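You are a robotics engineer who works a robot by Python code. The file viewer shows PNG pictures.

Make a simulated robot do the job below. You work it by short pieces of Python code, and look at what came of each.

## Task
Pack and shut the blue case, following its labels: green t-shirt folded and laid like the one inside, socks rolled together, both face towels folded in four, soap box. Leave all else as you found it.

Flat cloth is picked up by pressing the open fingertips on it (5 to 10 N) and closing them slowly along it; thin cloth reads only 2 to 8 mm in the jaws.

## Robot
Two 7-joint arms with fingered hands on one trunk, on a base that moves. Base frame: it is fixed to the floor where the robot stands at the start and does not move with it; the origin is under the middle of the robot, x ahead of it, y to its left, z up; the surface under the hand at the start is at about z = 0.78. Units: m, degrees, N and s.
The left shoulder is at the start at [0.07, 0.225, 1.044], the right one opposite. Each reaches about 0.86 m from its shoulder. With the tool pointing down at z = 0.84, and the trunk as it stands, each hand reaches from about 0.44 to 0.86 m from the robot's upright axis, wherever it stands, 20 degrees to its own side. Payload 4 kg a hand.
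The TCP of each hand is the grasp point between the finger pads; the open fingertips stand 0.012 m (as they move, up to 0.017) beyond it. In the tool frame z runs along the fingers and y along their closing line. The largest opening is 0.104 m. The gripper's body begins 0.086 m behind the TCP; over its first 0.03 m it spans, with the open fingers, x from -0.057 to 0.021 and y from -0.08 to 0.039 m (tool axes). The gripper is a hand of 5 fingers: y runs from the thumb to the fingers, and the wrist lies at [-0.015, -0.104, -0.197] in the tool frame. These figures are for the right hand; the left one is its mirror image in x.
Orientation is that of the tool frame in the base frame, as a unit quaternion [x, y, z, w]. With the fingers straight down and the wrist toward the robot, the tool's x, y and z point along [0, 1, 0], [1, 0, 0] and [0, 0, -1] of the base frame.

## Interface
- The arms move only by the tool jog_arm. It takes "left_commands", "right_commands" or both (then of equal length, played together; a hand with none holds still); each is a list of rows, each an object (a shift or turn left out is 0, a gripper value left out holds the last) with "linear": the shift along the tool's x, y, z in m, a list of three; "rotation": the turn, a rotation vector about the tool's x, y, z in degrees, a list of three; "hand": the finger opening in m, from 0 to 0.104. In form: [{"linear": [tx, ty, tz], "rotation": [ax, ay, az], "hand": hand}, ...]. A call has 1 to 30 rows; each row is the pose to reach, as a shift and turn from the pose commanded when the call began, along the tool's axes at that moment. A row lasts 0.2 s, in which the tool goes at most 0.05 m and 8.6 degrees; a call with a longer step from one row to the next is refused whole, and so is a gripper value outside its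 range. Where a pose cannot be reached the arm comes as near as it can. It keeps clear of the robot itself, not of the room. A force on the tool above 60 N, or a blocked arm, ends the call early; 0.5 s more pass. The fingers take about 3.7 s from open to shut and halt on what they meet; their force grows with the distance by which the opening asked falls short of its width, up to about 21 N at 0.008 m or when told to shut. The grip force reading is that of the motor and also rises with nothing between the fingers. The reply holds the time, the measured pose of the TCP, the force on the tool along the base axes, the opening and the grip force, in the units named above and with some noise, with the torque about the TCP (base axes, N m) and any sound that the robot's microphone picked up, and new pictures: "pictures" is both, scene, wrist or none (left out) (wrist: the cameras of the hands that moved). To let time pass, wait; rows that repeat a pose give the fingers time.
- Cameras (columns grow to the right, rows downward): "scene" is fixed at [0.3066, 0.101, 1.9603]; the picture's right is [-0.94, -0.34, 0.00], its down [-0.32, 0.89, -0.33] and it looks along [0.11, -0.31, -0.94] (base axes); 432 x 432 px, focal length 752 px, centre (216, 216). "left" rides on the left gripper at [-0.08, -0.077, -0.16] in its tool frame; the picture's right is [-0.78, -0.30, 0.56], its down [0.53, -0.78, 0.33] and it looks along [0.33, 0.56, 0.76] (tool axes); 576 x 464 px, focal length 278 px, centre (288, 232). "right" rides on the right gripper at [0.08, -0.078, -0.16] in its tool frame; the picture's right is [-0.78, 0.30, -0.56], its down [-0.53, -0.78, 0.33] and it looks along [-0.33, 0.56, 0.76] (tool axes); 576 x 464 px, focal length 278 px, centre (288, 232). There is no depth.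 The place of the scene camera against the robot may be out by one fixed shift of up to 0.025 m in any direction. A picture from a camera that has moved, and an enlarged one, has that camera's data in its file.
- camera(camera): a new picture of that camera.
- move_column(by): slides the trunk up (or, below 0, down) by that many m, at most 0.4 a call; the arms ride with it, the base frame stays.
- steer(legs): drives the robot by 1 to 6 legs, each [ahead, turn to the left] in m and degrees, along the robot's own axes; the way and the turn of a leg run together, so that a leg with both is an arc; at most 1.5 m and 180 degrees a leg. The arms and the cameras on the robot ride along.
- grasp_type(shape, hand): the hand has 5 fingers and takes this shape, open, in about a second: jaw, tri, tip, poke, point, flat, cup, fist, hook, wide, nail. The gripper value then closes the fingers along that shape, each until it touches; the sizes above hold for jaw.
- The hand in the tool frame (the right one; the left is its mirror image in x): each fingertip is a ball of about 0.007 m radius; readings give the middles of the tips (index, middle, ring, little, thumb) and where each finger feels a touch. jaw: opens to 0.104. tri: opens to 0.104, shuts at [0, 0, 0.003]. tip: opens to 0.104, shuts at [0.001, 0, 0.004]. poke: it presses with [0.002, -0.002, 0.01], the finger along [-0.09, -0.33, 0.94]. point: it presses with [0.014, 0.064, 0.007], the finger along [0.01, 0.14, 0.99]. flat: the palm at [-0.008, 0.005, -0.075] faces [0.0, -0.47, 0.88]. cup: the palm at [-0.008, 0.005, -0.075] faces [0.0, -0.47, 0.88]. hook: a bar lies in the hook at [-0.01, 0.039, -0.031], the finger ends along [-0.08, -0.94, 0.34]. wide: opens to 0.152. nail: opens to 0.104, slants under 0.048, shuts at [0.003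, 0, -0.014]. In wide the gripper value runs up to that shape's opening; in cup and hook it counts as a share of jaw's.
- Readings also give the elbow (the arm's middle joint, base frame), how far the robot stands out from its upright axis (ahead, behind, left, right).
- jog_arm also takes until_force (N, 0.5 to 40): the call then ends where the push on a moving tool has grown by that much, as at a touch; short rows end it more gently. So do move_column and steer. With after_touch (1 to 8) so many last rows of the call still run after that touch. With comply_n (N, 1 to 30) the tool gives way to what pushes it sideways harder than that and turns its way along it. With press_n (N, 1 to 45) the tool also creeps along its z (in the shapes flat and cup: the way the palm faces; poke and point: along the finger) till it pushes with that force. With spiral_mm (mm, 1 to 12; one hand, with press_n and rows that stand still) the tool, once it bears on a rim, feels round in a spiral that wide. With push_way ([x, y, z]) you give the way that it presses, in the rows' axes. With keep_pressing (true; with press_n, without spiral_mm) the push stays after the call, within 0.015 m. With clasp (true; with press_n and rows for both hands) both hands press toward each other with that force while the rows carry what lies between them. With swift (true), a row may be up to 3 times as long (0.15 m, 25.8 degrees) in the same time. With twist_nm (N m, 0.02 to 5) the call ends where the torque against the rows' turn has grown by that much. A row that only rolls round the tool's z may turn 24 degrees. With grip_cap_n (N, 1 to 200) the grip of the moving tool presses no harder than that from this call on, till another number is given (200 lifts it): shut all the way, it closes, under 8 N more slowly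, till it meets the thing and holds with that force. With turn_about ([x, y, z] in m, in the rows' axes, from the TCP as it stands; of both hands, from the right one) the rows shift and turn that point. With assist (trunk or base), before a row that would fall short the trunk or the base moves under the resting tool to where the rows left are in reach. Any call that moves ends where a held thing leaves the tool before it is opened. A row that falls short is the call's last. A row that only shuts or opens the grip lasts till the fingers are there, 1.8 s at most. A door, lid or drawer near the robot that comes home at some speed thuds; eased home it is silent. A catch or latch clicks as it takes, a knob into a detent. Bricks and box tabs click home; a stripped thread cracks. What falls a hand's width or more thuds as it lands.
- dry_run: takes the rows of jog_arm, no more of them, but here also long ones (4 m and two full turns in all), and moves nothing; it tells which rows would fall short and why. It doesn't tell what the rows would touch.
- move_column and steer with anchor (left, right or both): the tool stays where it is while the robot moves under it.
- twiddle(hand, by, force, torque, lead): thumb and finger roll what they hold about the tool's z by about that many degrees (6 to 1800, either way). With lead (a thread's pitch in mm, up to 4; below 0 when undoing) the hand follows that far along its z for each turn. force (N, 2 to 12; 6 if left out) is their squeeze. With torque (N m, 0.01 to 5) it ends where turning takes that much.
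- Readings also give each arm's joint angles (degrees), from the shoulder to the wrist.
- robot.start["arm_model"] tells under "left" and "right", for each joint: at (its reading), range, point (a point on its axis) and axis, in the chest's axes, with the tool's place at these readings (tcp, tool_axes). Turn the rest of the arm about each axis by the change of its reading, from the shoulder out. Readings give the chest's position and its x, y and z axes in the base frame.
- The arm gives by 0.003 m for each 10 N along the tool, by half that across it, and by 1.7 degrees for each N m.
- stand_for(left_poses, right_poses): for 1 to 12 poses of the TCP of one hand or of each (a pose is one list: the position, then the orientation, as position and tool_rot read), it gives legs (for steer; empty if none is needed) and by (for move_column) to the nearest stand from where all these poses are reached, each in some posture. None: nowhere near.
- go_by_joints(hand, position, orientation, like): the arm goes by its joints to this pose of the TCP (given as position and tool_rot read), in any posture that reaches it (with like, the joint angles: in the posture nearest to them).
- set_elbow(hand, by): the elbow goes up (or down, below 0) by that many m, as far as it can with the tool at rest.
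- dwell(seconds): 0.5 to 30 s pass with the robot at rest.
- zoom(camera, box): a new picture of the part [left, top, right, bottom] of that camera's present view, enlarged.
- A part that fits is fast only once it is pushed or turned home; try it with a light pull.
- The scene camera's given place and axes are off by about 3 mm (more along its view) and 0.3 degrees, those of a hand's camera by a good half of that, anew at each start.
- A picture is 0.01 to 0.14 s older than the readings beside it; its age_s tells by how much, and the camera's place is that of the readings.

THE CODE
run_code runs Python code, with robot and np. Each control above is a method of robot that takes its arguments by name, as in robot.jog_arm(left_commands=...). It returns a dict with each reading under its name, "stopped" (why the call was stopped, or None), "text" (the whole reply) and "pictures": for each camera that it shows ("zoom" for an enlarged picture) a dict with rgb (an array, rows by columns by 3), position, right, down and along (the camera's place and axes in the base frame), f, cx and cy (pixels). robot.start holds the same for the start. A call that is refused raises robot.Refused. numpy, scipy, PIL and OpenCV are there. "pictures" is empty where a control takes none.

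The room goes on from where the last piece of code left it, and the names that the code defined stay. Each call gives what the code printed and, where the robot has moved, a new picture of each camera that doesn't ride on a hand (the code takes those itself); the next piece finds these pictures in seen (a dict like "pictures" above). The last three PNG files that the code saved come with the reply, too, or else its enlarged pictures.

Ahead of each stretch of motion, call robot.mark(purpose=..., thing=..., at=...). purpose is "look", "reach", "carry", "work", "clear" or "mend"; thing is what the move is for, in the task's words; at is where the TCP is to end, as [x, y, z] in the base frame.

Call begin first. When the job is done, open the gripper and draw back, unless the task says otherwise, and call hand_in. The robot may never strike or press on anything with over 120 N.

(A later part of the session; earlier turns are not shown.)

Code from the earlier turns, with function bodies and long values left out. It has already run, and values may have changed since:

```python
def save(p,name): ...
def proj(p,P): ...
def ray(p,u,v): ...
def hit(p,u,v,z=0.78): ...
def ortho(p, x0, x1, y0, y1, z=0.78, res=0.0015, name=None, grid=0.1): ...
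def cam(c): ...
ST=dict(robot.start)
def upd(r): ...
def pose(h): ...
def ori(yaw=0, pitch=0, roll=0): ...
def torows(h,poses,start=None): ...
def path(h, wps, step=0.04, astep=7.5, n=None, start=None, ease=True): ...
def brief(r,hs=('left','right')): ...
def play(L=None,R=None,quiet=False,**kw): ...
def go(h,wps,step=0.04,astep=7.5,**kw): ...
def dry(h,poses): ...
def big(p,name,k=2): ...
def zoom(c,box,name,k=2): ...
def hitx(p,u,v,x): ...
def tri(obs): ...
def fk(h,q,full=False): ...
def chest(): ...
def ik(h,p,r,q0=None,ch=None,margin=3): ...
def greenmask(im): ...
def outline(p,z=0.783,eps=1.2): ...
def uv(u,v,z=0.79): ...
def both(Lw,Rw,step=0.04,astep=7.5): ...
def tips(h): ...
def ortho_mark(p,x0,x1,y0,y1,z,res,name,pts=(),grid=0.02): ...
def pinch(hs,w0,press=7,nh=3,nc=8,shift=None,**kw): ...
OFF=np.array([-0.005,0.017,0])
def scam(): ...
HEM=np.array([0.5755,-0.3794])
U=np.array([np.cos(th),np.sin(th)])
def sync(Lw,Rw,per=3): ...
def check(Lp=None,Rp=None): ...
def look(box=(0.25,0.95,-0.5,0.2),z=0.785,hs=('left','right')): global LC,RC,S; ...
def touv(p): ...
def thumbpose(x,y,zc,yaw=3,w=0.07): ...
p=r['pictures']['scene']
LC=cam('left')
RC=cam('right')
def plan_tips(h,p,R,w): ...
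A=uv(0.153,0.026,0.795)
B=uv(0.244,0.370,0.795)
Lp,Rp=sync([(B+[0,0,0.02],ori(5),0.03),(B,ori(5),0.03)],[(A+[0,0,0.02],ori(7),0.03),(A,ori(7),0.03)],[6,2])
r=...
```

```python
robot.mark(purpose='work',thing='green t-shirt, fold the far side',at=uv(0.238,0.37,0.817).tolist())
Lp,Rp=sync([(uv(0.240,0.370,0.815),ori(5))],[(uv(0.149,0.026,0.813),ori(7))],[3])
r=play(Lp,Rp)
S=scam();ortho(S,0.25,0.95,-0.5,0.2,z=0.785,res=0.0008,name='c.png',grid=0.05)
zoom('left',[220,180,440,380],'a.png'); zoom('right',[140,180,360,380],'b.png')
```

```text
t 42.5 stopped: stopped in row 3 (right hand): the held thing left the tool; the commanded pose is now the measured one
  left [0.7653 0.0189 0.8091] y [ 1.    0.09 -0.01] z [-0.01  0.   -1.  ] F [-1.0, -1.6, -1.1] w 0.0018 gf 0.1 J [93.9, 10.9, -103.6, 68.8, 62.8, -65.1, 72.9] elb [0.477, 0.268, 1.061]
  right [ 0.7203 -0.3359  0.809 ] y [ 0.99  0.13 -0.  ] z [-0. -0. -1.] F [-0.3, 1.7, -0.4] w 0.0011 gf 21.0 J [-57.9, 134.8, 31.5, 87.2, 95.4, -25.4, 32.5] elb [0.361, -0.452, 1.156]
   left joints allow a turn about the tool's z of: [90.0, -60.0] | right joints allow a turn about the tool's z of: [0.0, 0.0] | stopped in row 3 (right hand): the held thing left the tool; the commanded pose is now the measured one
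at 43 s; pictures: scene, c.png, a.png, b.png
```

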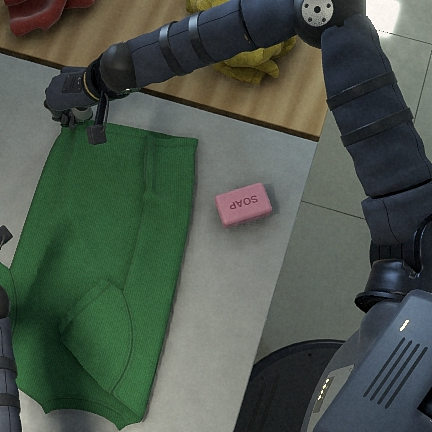

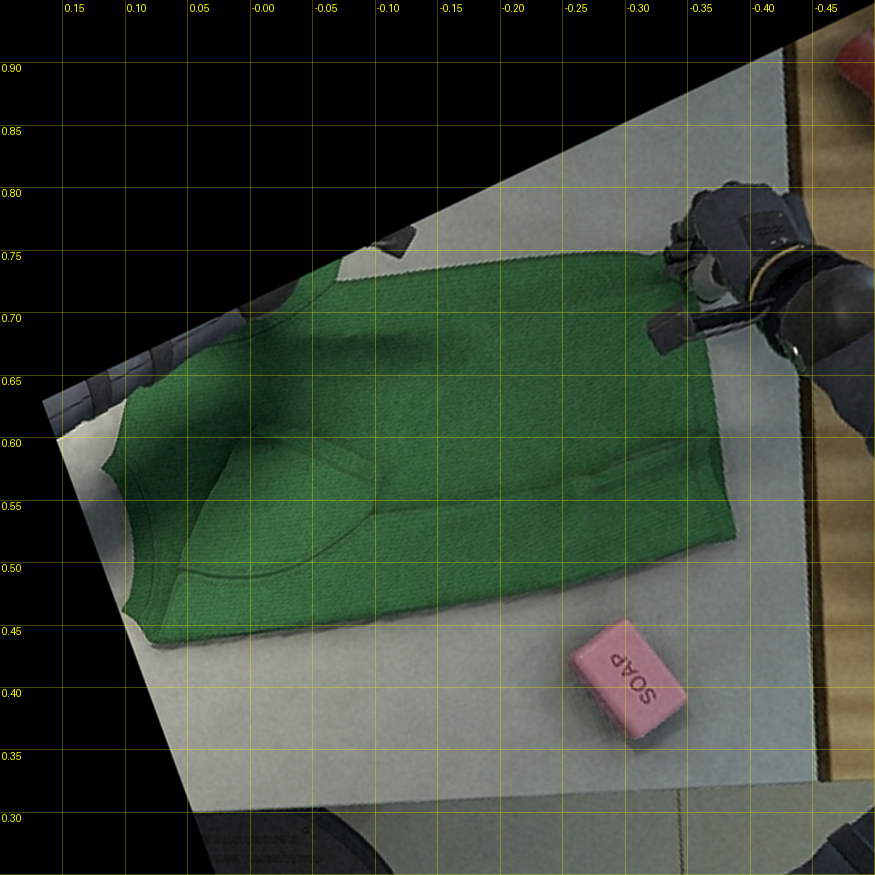

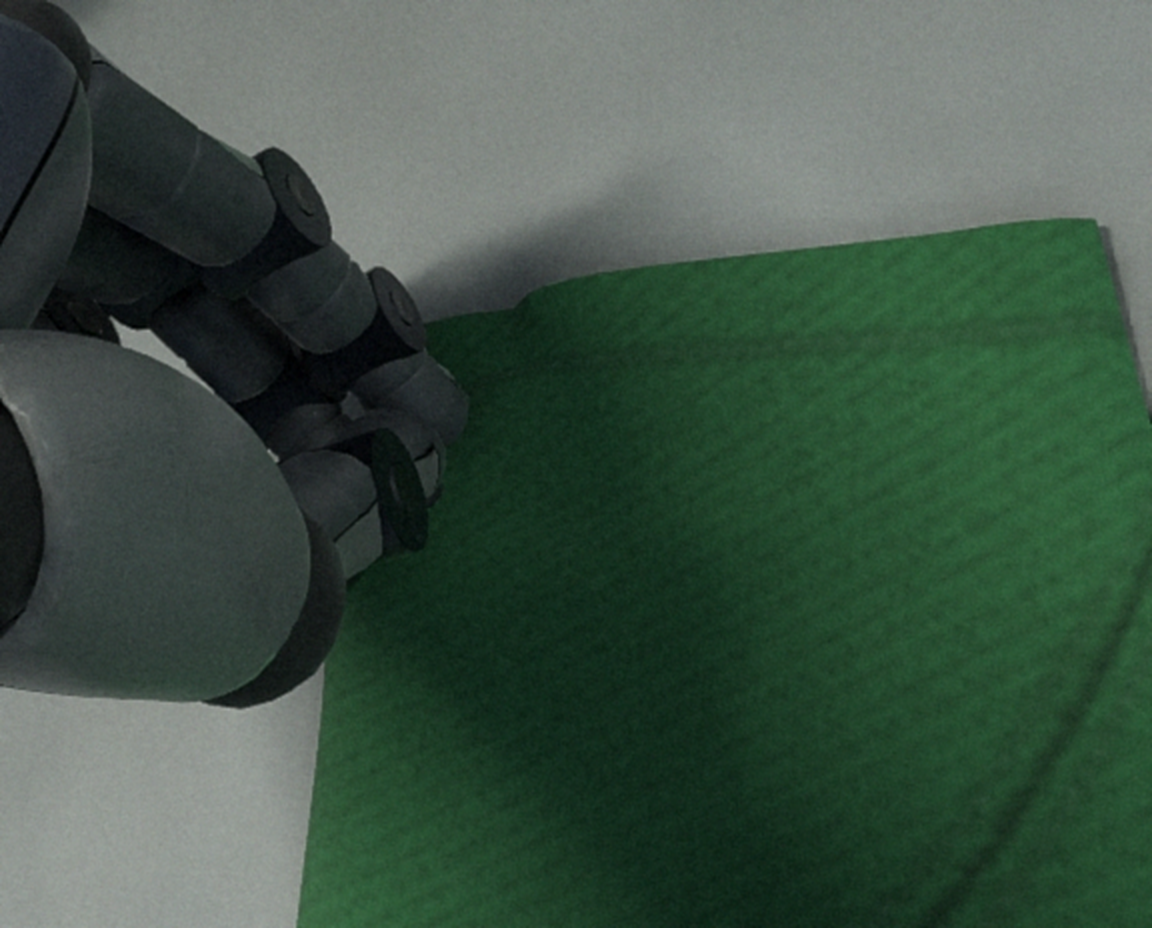

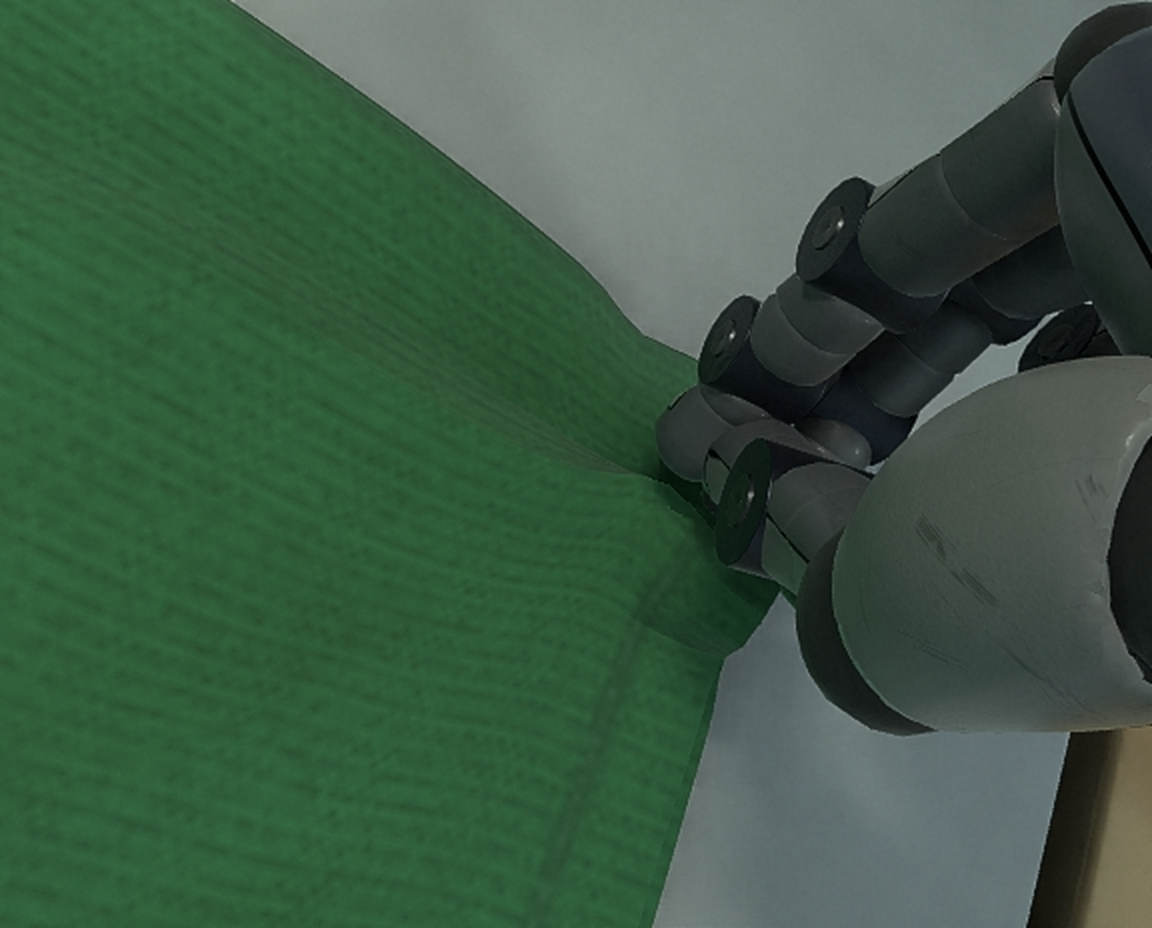

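```python
HEM=HEM+0.009*U
robot.mark(purpose='mend',thing='green t-shirt, grip the far side anew',at=uv(0.236,0.37,0.815).tolist())
Lp,Rp=sync([(uv(0.236,0.370,0.815),ori(5),0.05)],[(uv(0.140,0.026,0.815),ori(7),0.05)],[8])
r=play(Lp,Rp)
LC=cam('left');RC=cam('right')
ortho_mark(LC,0.66,0.86,-0.12,0.12,0.783,0.0004,'a.png',tips('left'))
ortho_mark(RC,0.62,0.82,-0.44,-0.2,0.783,0.0004,'b.png',tips('right'))
zoom('right',[140,180,360,380],'c.png');
```

```text
t 44.5 stopped: None
  left [0.7704 0.0193 0.815 ] y [ 1.    0.09 -0.01] z [-0.01  0.   -1.  ] F [-0.8, -2.0, -0.3] w 0.0496 gf 0.0 J [94.1, 10.5, -103.0, 67.3, 63.5, -65.2, 71.4] elb [0.477, 0.266, 1.062]
  right [ 0.7203 -0.3343  0.8149] y [ 0.99  0.13 -0.  ] z [-0. -0. -1.] F [-0.5, 2.2, -0.4] w 0.0489 gf 0.0 J [-57.2, 134.7, 31.7, 87.5, 95.9, -26.1, 32.3] elb [0.36, -0.452, 1.158]
   left joints allow a turn about the tool's z of: [90.0, -60.0] | right joints allow a turn about the tool's z of: [60.0, 0.0]
at 45 s; pictures: scene, a.png, b.png, c.png
```

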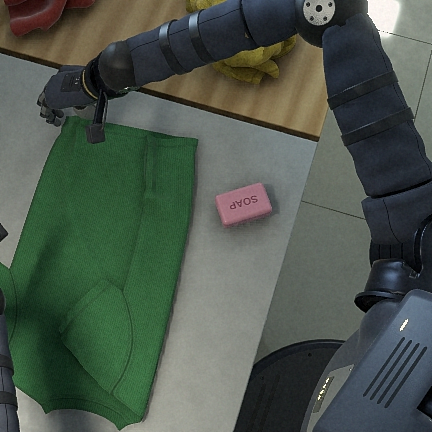

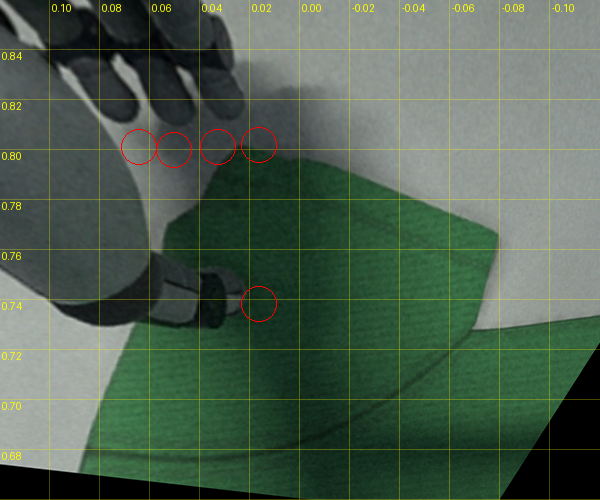

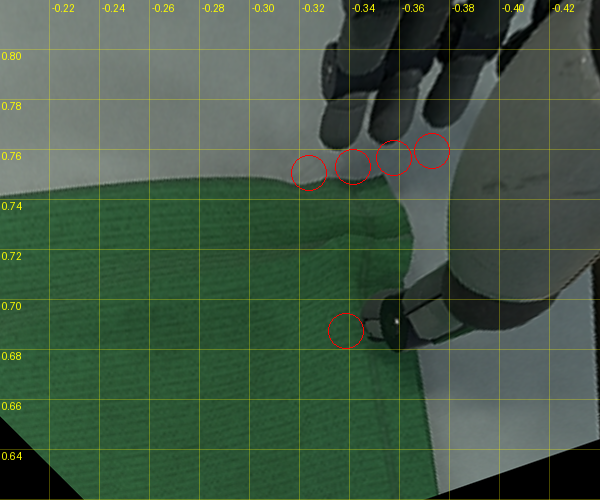

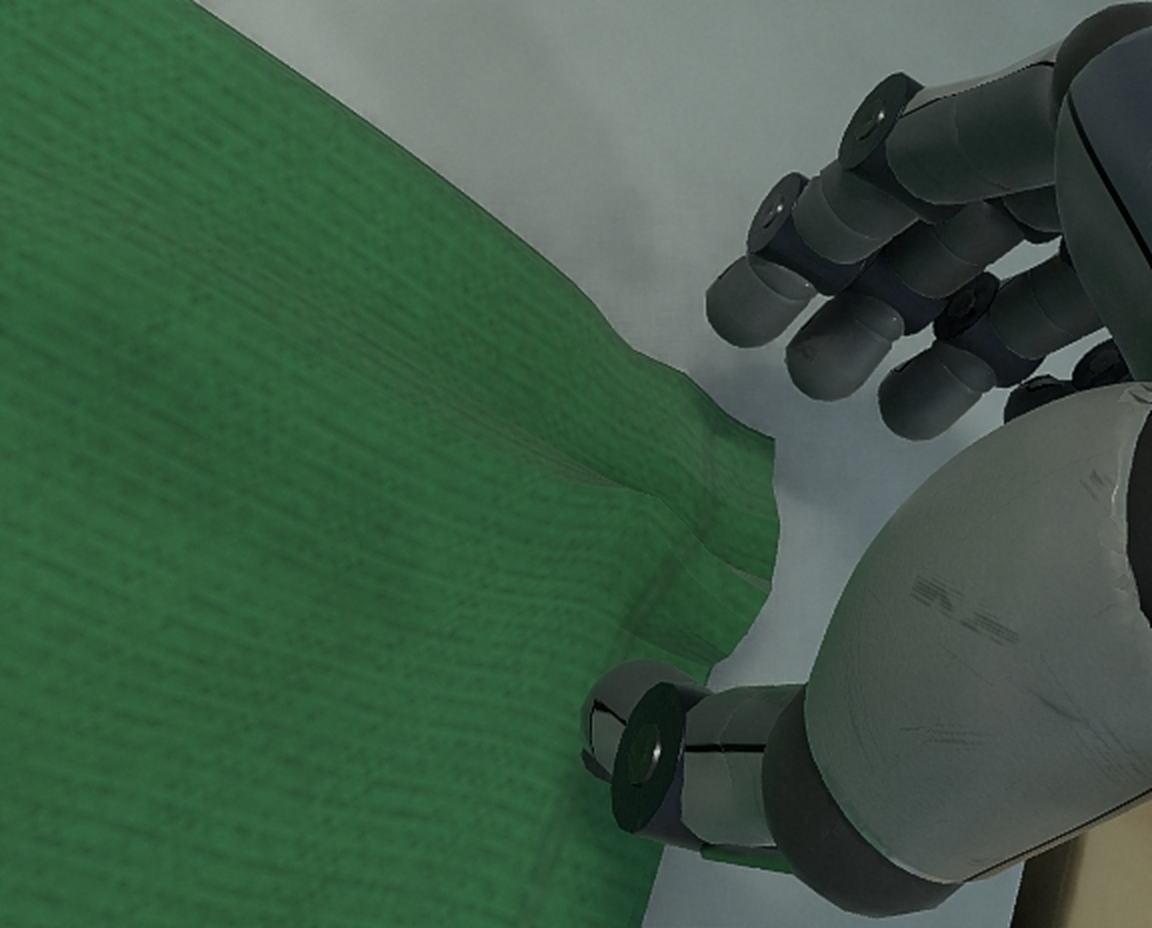

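```python
Lp,Rp=sync([([0.763,0.013,0.795],ori(5),0.046)],[([0.714,-0.335,0.795],ori(7),0.044)],[3])
r=play(Lp,Rp,quiet=True)
def pinch(hs,w0,press=7,nh=2,nc=7,shift=None,**kw):
    a={}
    for h in hs:
        w=w0[h] if isinstance(w0,dict) else w0
        rows=[{'linear':[0,0,0],'hand':w}]*nh
        for i in range(1,nc+1):
            s=(shift or {}).get(h,0)*i/nc
            rows=rows+[{'linear':[0,s,0],'hand':round(w*(1-i/nc),4)}]
        rows=rows+[rows[-1]]
        a[h+'_commands']=rows
    r=upd(robot.jog_arm(**a,press_n=press,**kw)); brief(r,hs); return r
r=pinch(['left','right'],{'left':0.046,'right':0.044})
S=scam();ortho(S,0.25,0.95,-0.5,0.2,z=0.785,res=0.0008,name='c.png',grid=0.05)
zoom('left',[220,180,440,380],'a.png'); zoom('right',[140,180,360,380],'b.png');
```

```text
t 48.9 stopped: None
  left [0.7641 0.0131 0.7914] y [1.   0.09 0.01] z [ 0.01 -0.01 -1.  ] F [0.7, -1.9, 7.3] w 0.0114 gf 21.2 J [91.7, 10.4, -103.8, 68.8, 59.4, -63.7, 75.4] elb [0.478, 0.265, 1.048]
  right [ 0.7141 -0.3342  0.7913] y [0.99 0.12 0.01] z [ 0.01  0.   -1.  ] F [-1.3, 0.2, 8.2] w 0.0118 gf 21.3 J [-58.7, 135.3, 28.9, 88.9, 89.0, -21.6, 40.3] elb [0.365, -0.45, 1.153]
   left joints allow a turn about the tool's z of: [90.0, -60.0] | right joints allow a turn about the tool's z of: [0.0, 0.0]
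at 49 s; pictures: scene, c.png, a.png, b.png
```

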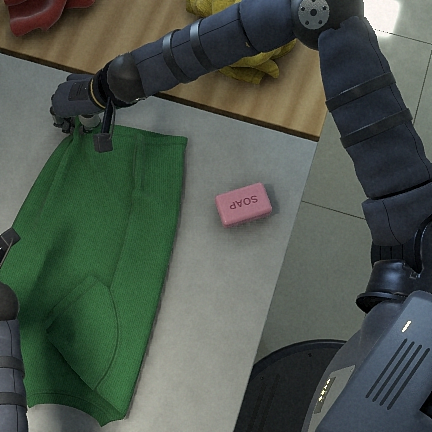

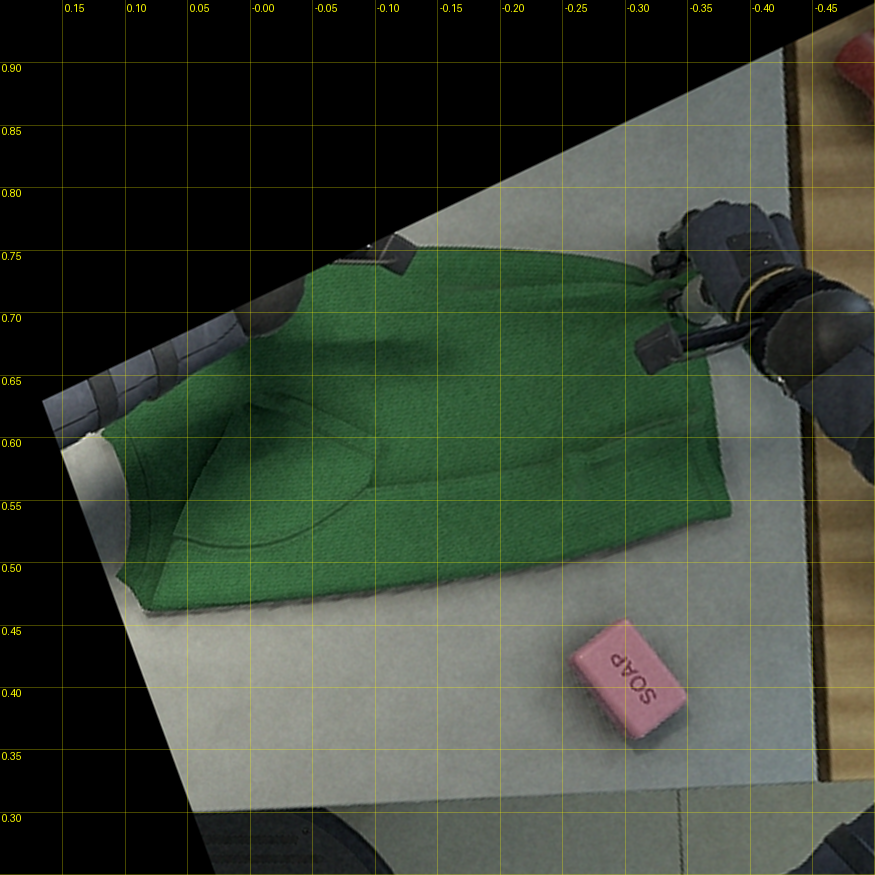

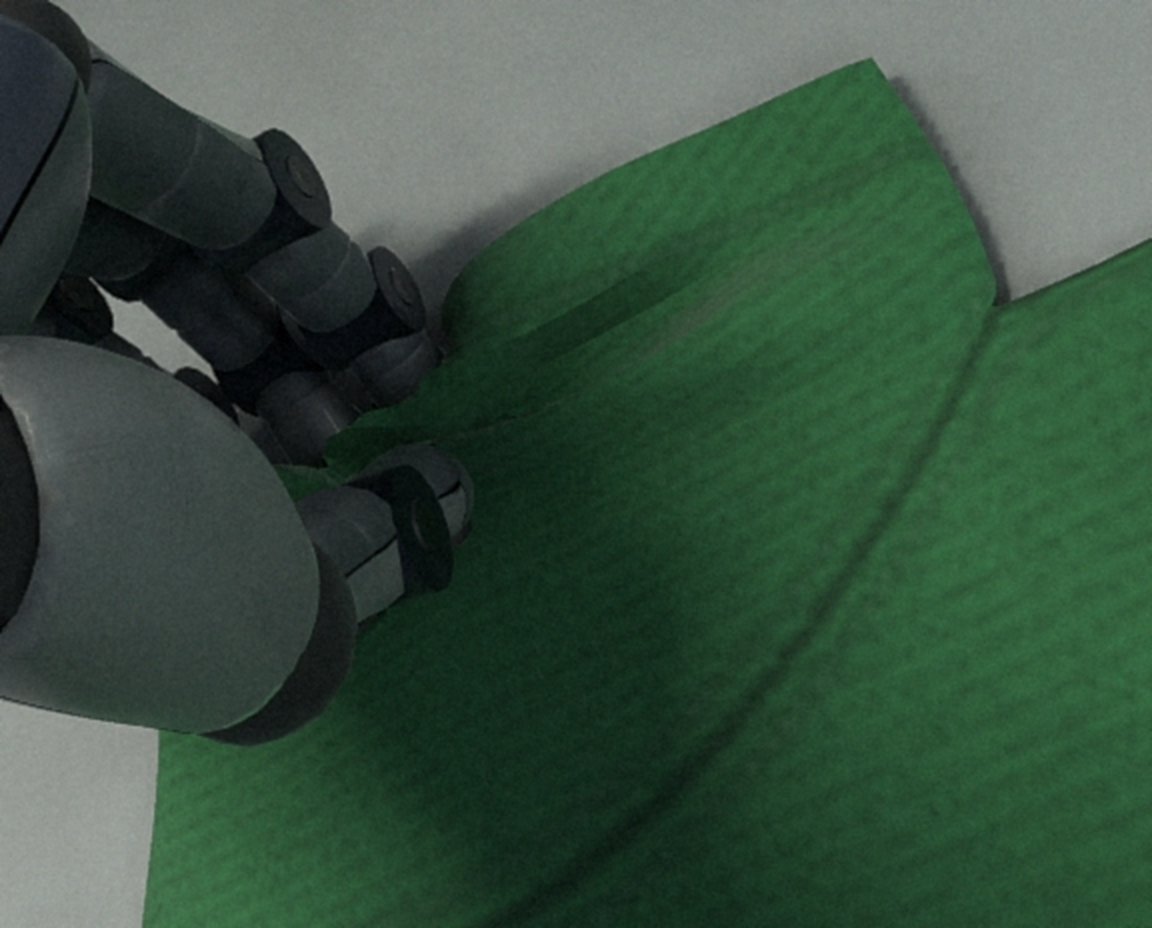

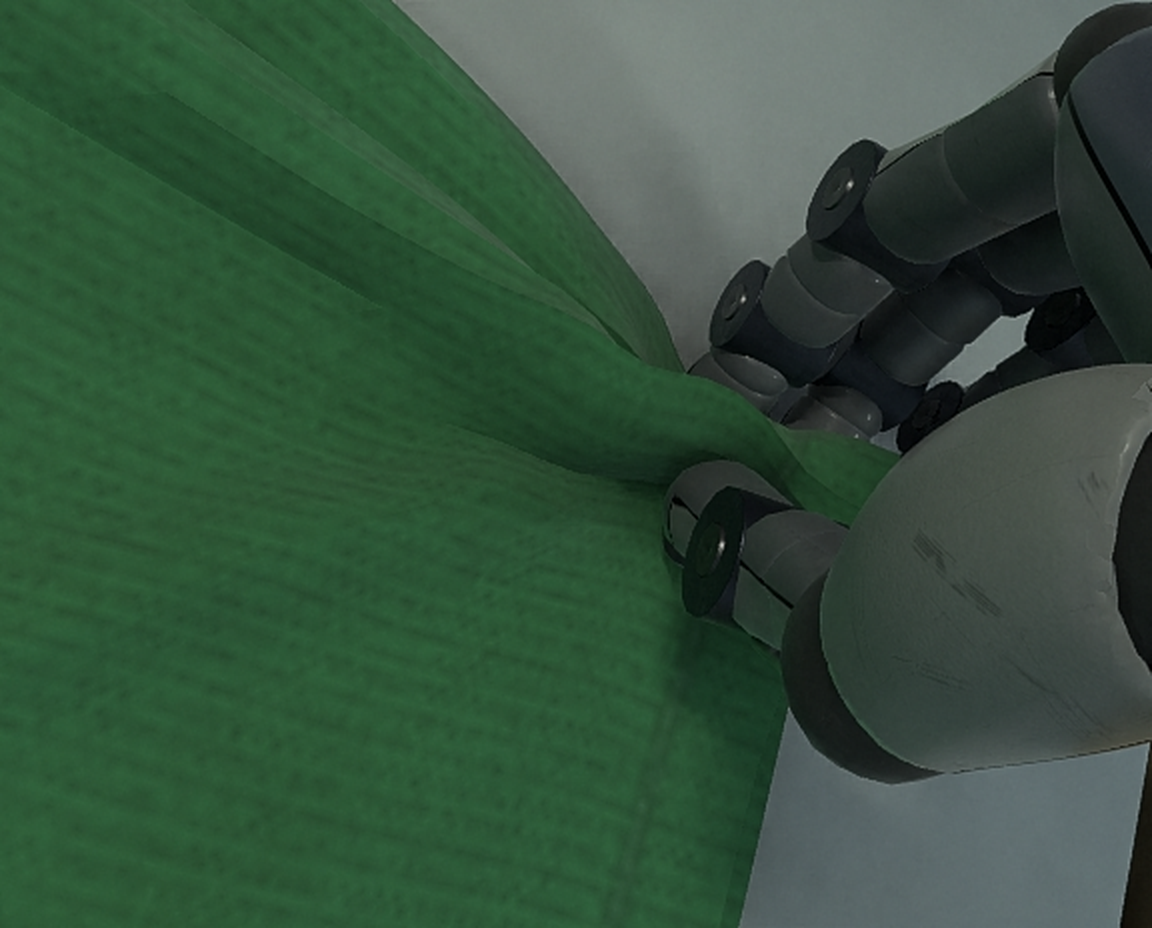

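```python
HEM=np.array([0.600,-0.379]); th=np.radians(6.3); U=np.array([np.cos(th),np.sin(th)]); V=np.array([-U[1],U[0]])
print(touv(pose('left')[0]),touv(pose('right')[0]))
Lw=[(uv(0.192,0.371,0.835),ori(6)),(uv(0.160,0.371,0.868),ori(6)),(uv(0.10,0.372,0.882),ori(6)),(uv(0.040,0.372,0.858),ori(6)),(uv(0.002,0.372,0.814),ori(6))]
Rw=[(uv(0.114,0.031,0.820),ori(6)),(uv(0.108,0.031,0.832),ori(6)),(uv(0.100,0.029,0.830),ori(6)),(uv(0.090,0.028,0.822),ori(6)),(uv(0.080,0.028,0.813),ori(6))]
Lp,Rp=sync(Lw,Rw,3)
if check(Lp,Rp):
    robot.mark(purpose='work',thing='green t-shirt, fold the far side',at=Lw[-1][0].tolist())
    r=play(Lp,Rp); look()
```

```text
[0.206 0.372] [0.118 0.032]
t 52.4 stopped: None
  left [ 0.5608 -0.0087  0.81  ] y [ 1.    0.1  -0.01] z [-0.01  0.   -1.  ] F [-1.2, -1.5, 0.4] w 0.0072 gf 20.6 J [97.7, 16.0, -104.1, 113.5, 56.3, -86.0, 107.7] elb [0.47, 0.297, 1.081]
  right [ 0.6764 -0.3429  0.8081] y [ 0.99  0.11 -0.01] z [-0.01 -0.   -1.  ] F [2.0, 0.0, 1.5] w 0.0053 gf 21.1 J [-50.8, 130.4, 25.4, 97.7, 84.6, -25.4, 43.5] elb [0.331, -0.4709, 1.168]
   left joints allow a turn about the tool's z of: [250.0, -90.0] | right joints allow a turn about the tool's z of: [80.0, 0.0]
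at 53 s; pictures: scene, a.png, b.png, c.png
```

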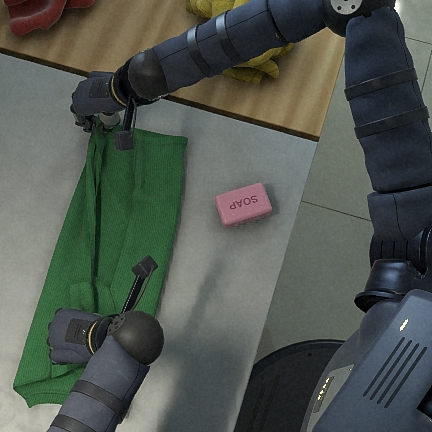

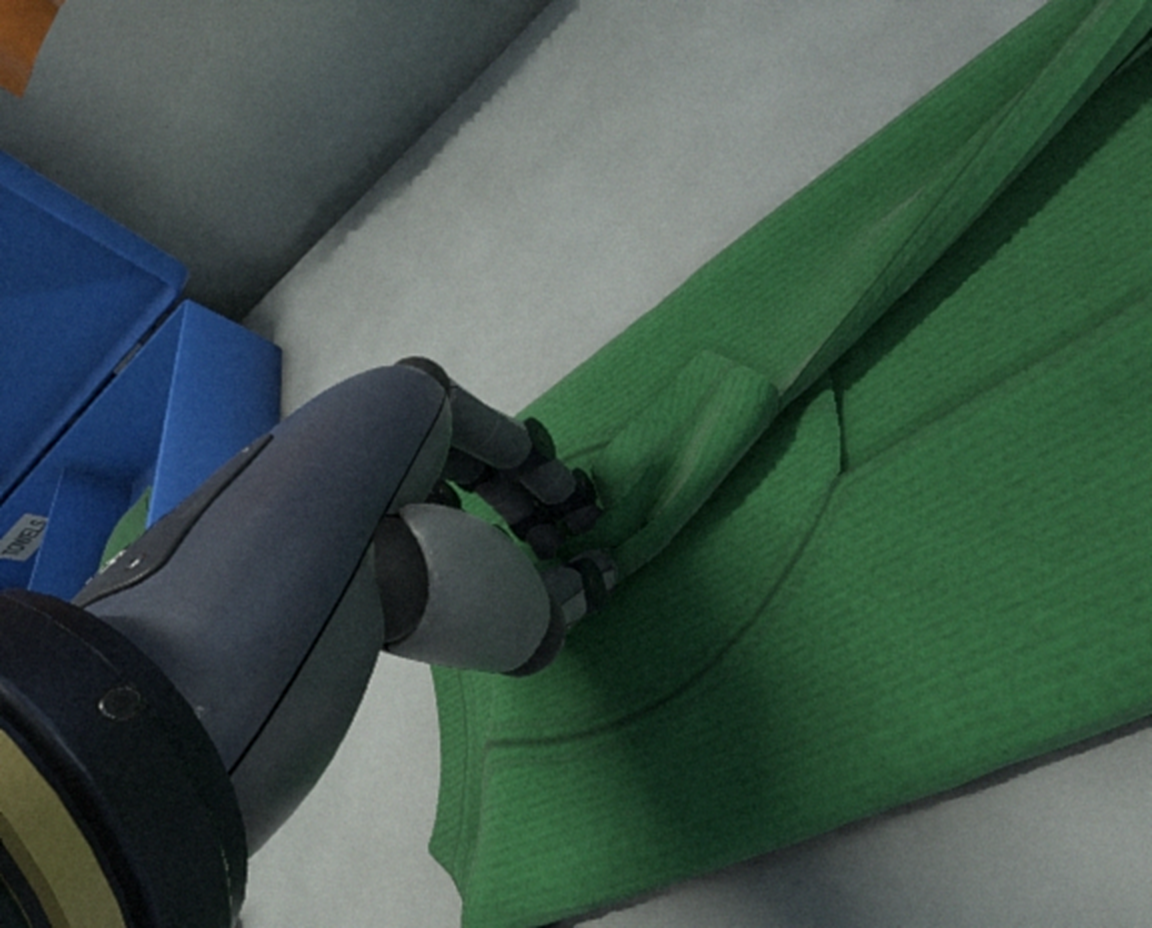

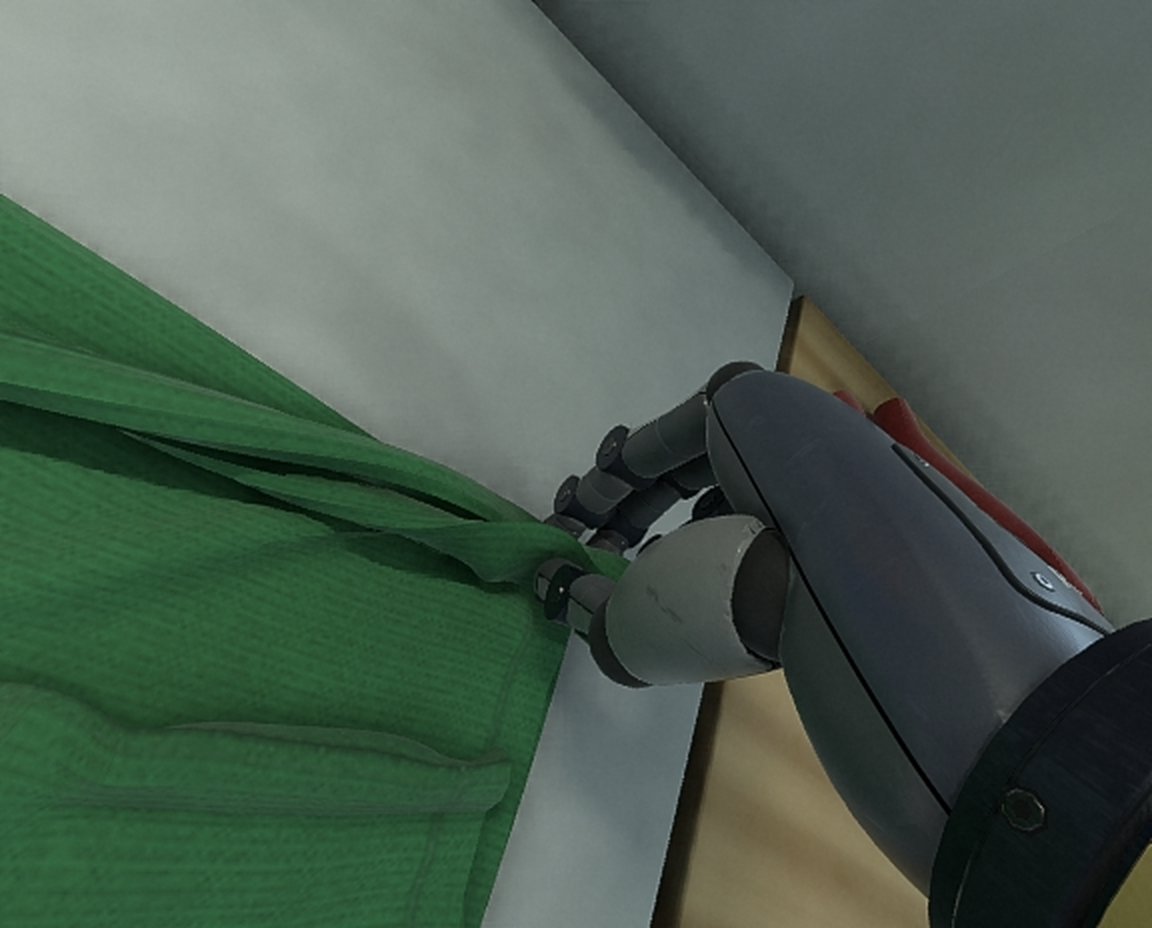

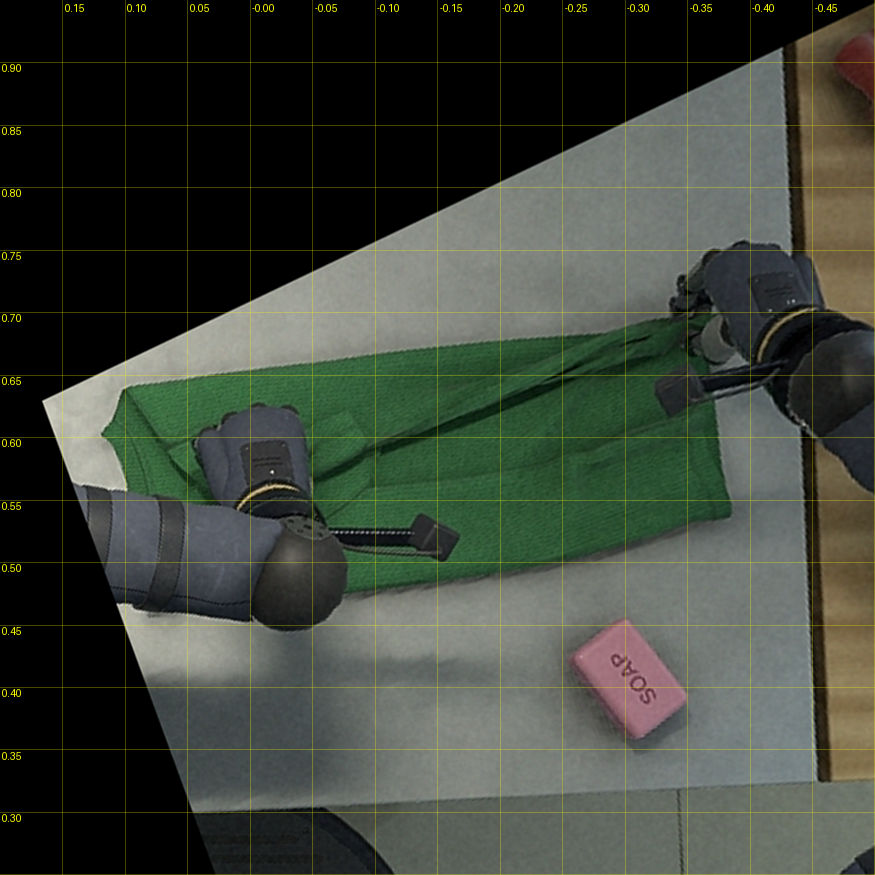

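```python
Lw=[(uv(-0.008,0.372,0.814),ori(6),0.05)]
Rw=[(uv(0.074,0.028,0.814),ori(6),0.05)]
Lp,Rp=sync(Lw,Rw,[7])
robot.mark(purpose='work',thing='green t-shirt, lay the far side down',at=Lw[-1][0].tolist())
r=play(Lp,Rp); look(box=None)
Za=zoom('scene',[0,110,200,330],'c.png')
```

```text
t 54.8 stopped: None
  left [ 0.5512 -0.0098  0.8137] y [ 0.99  0.11 -0.01] z [-0.01  0.   -1.  ] F [-2.5, -0.8, 0.5] w 0.0504 gf 0.0 J [97.9, 15.6, -103.4, 114.9, 57.0, -87.7, 109.2] elb [0.47, 0.295, 1.083]
  right [ 0.6704 -0.3432  0.8139] y [ 1.   0.1 -0. ] z [-0. -0. -1.] F [0.6, 0.1, 1.7] w 0.0503 gf 0.1 J [-48.9, 129.3, 24.7, 99.6, 82.5, -26.0, 45.7] elb [0.324, -0.475, 1.171]
   left joints allow a turn about the tool's z of: [250.0, -80.0] | right joints allow a turn about the tool's z of: [90.0, 0.0]
at 55 s; pictures: scene, a.png, b.png, c.png
```

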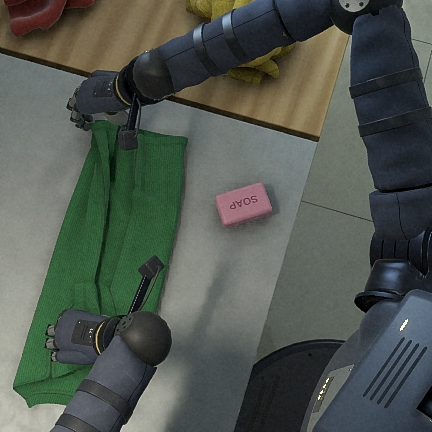

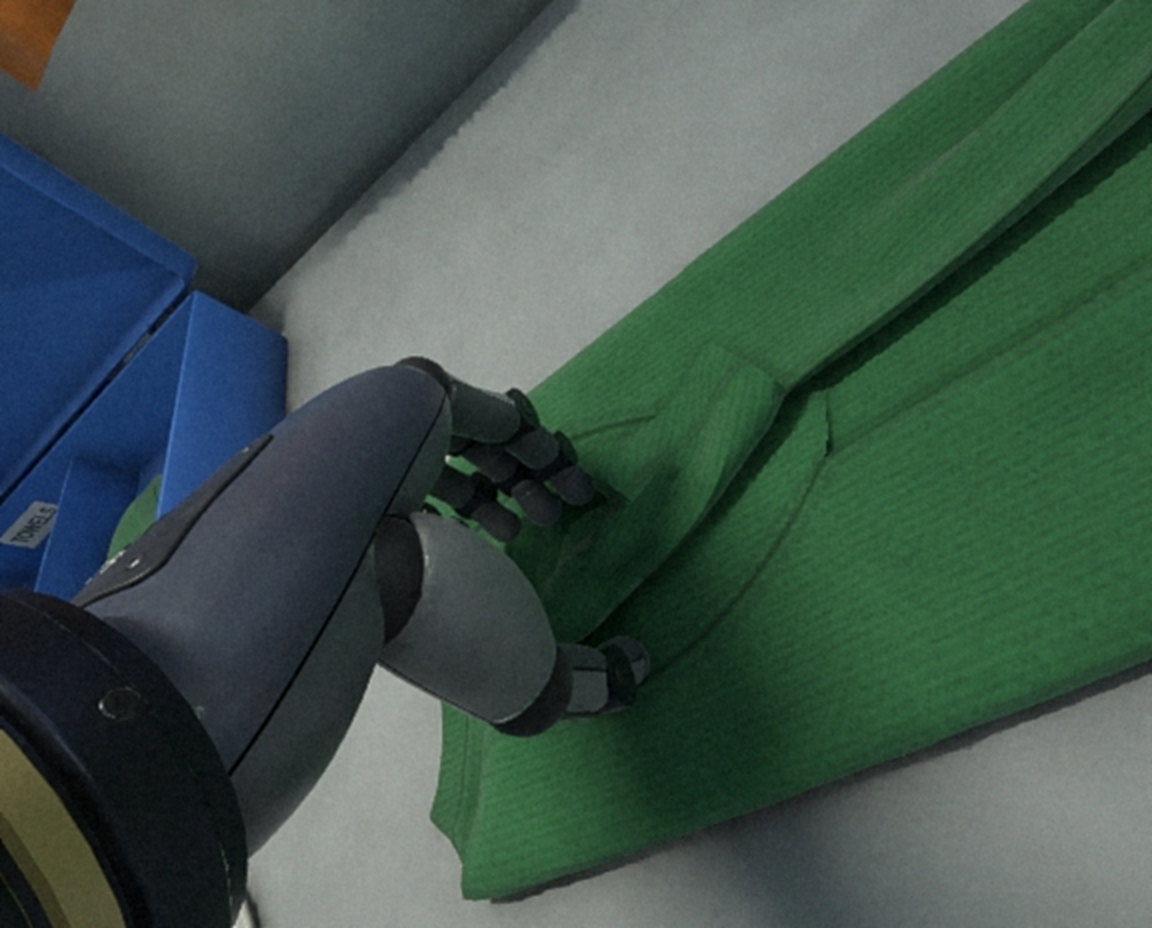

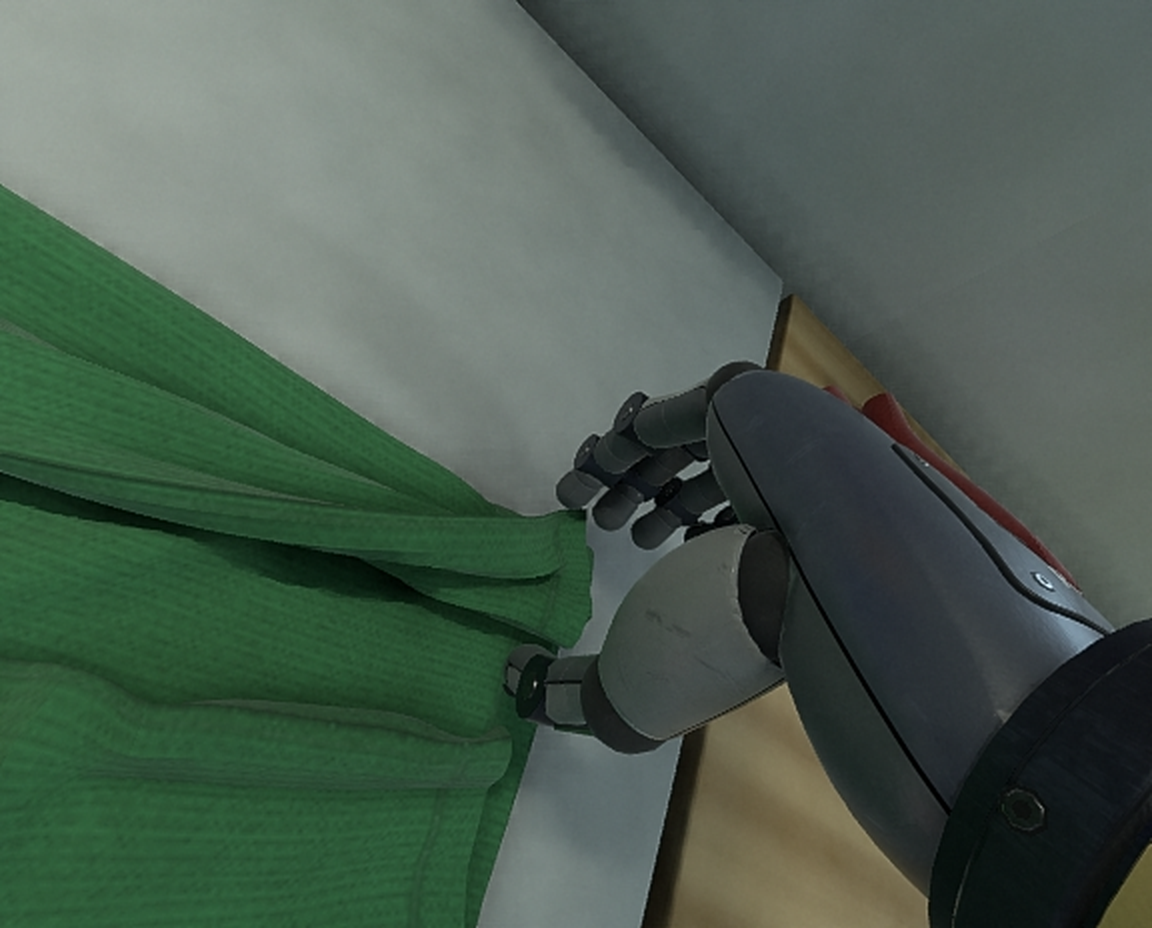

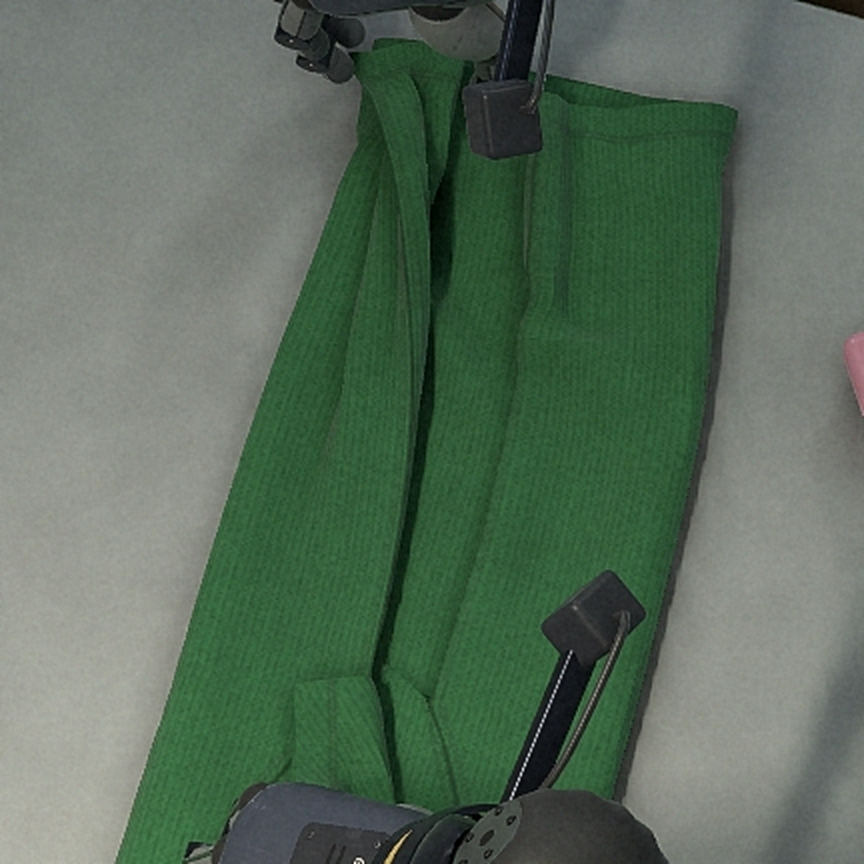

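```python
print('cuff',tri([(LC,712/2,343/2),(dict(Za,position=Za['position']+OFF),296/2,682/2)]))
print('cuff crease',tri([(LC,783/2,388/2),(dict(Za,position=Za['position']+OFF),374/2,680/2)]))
print('hem corner',tri([(RC,586/2,511/2),(dict(Za,position=Za['position']+OFF),352/2,52/2)]))
ortho_mark(LC,0.46,0.68,-0.16,0.08,0.797,0.0003,'a.png',tips('left'))
ortho_mark(RC,0.56,0.76,-0.40,-0.14,0.80,0.0003,'b.png',tips('right'))
zoom('right',[130,210,340,350],'c.png');
```

```text
cuff (array([ 0.60855749, -0.07823378,  0.8109897 ]), [0.0003, 0.0003])
cuff crease (array([ 0.58121055, -0.09118782,  0.80603625]), [0.0009, 0.0009])
hem corner (array([ 0.70005798, -0.34499789,  0.80448885]), [0.0002, 0.0002])
at 55 s; pictures: a.png, b.png, c.png
```

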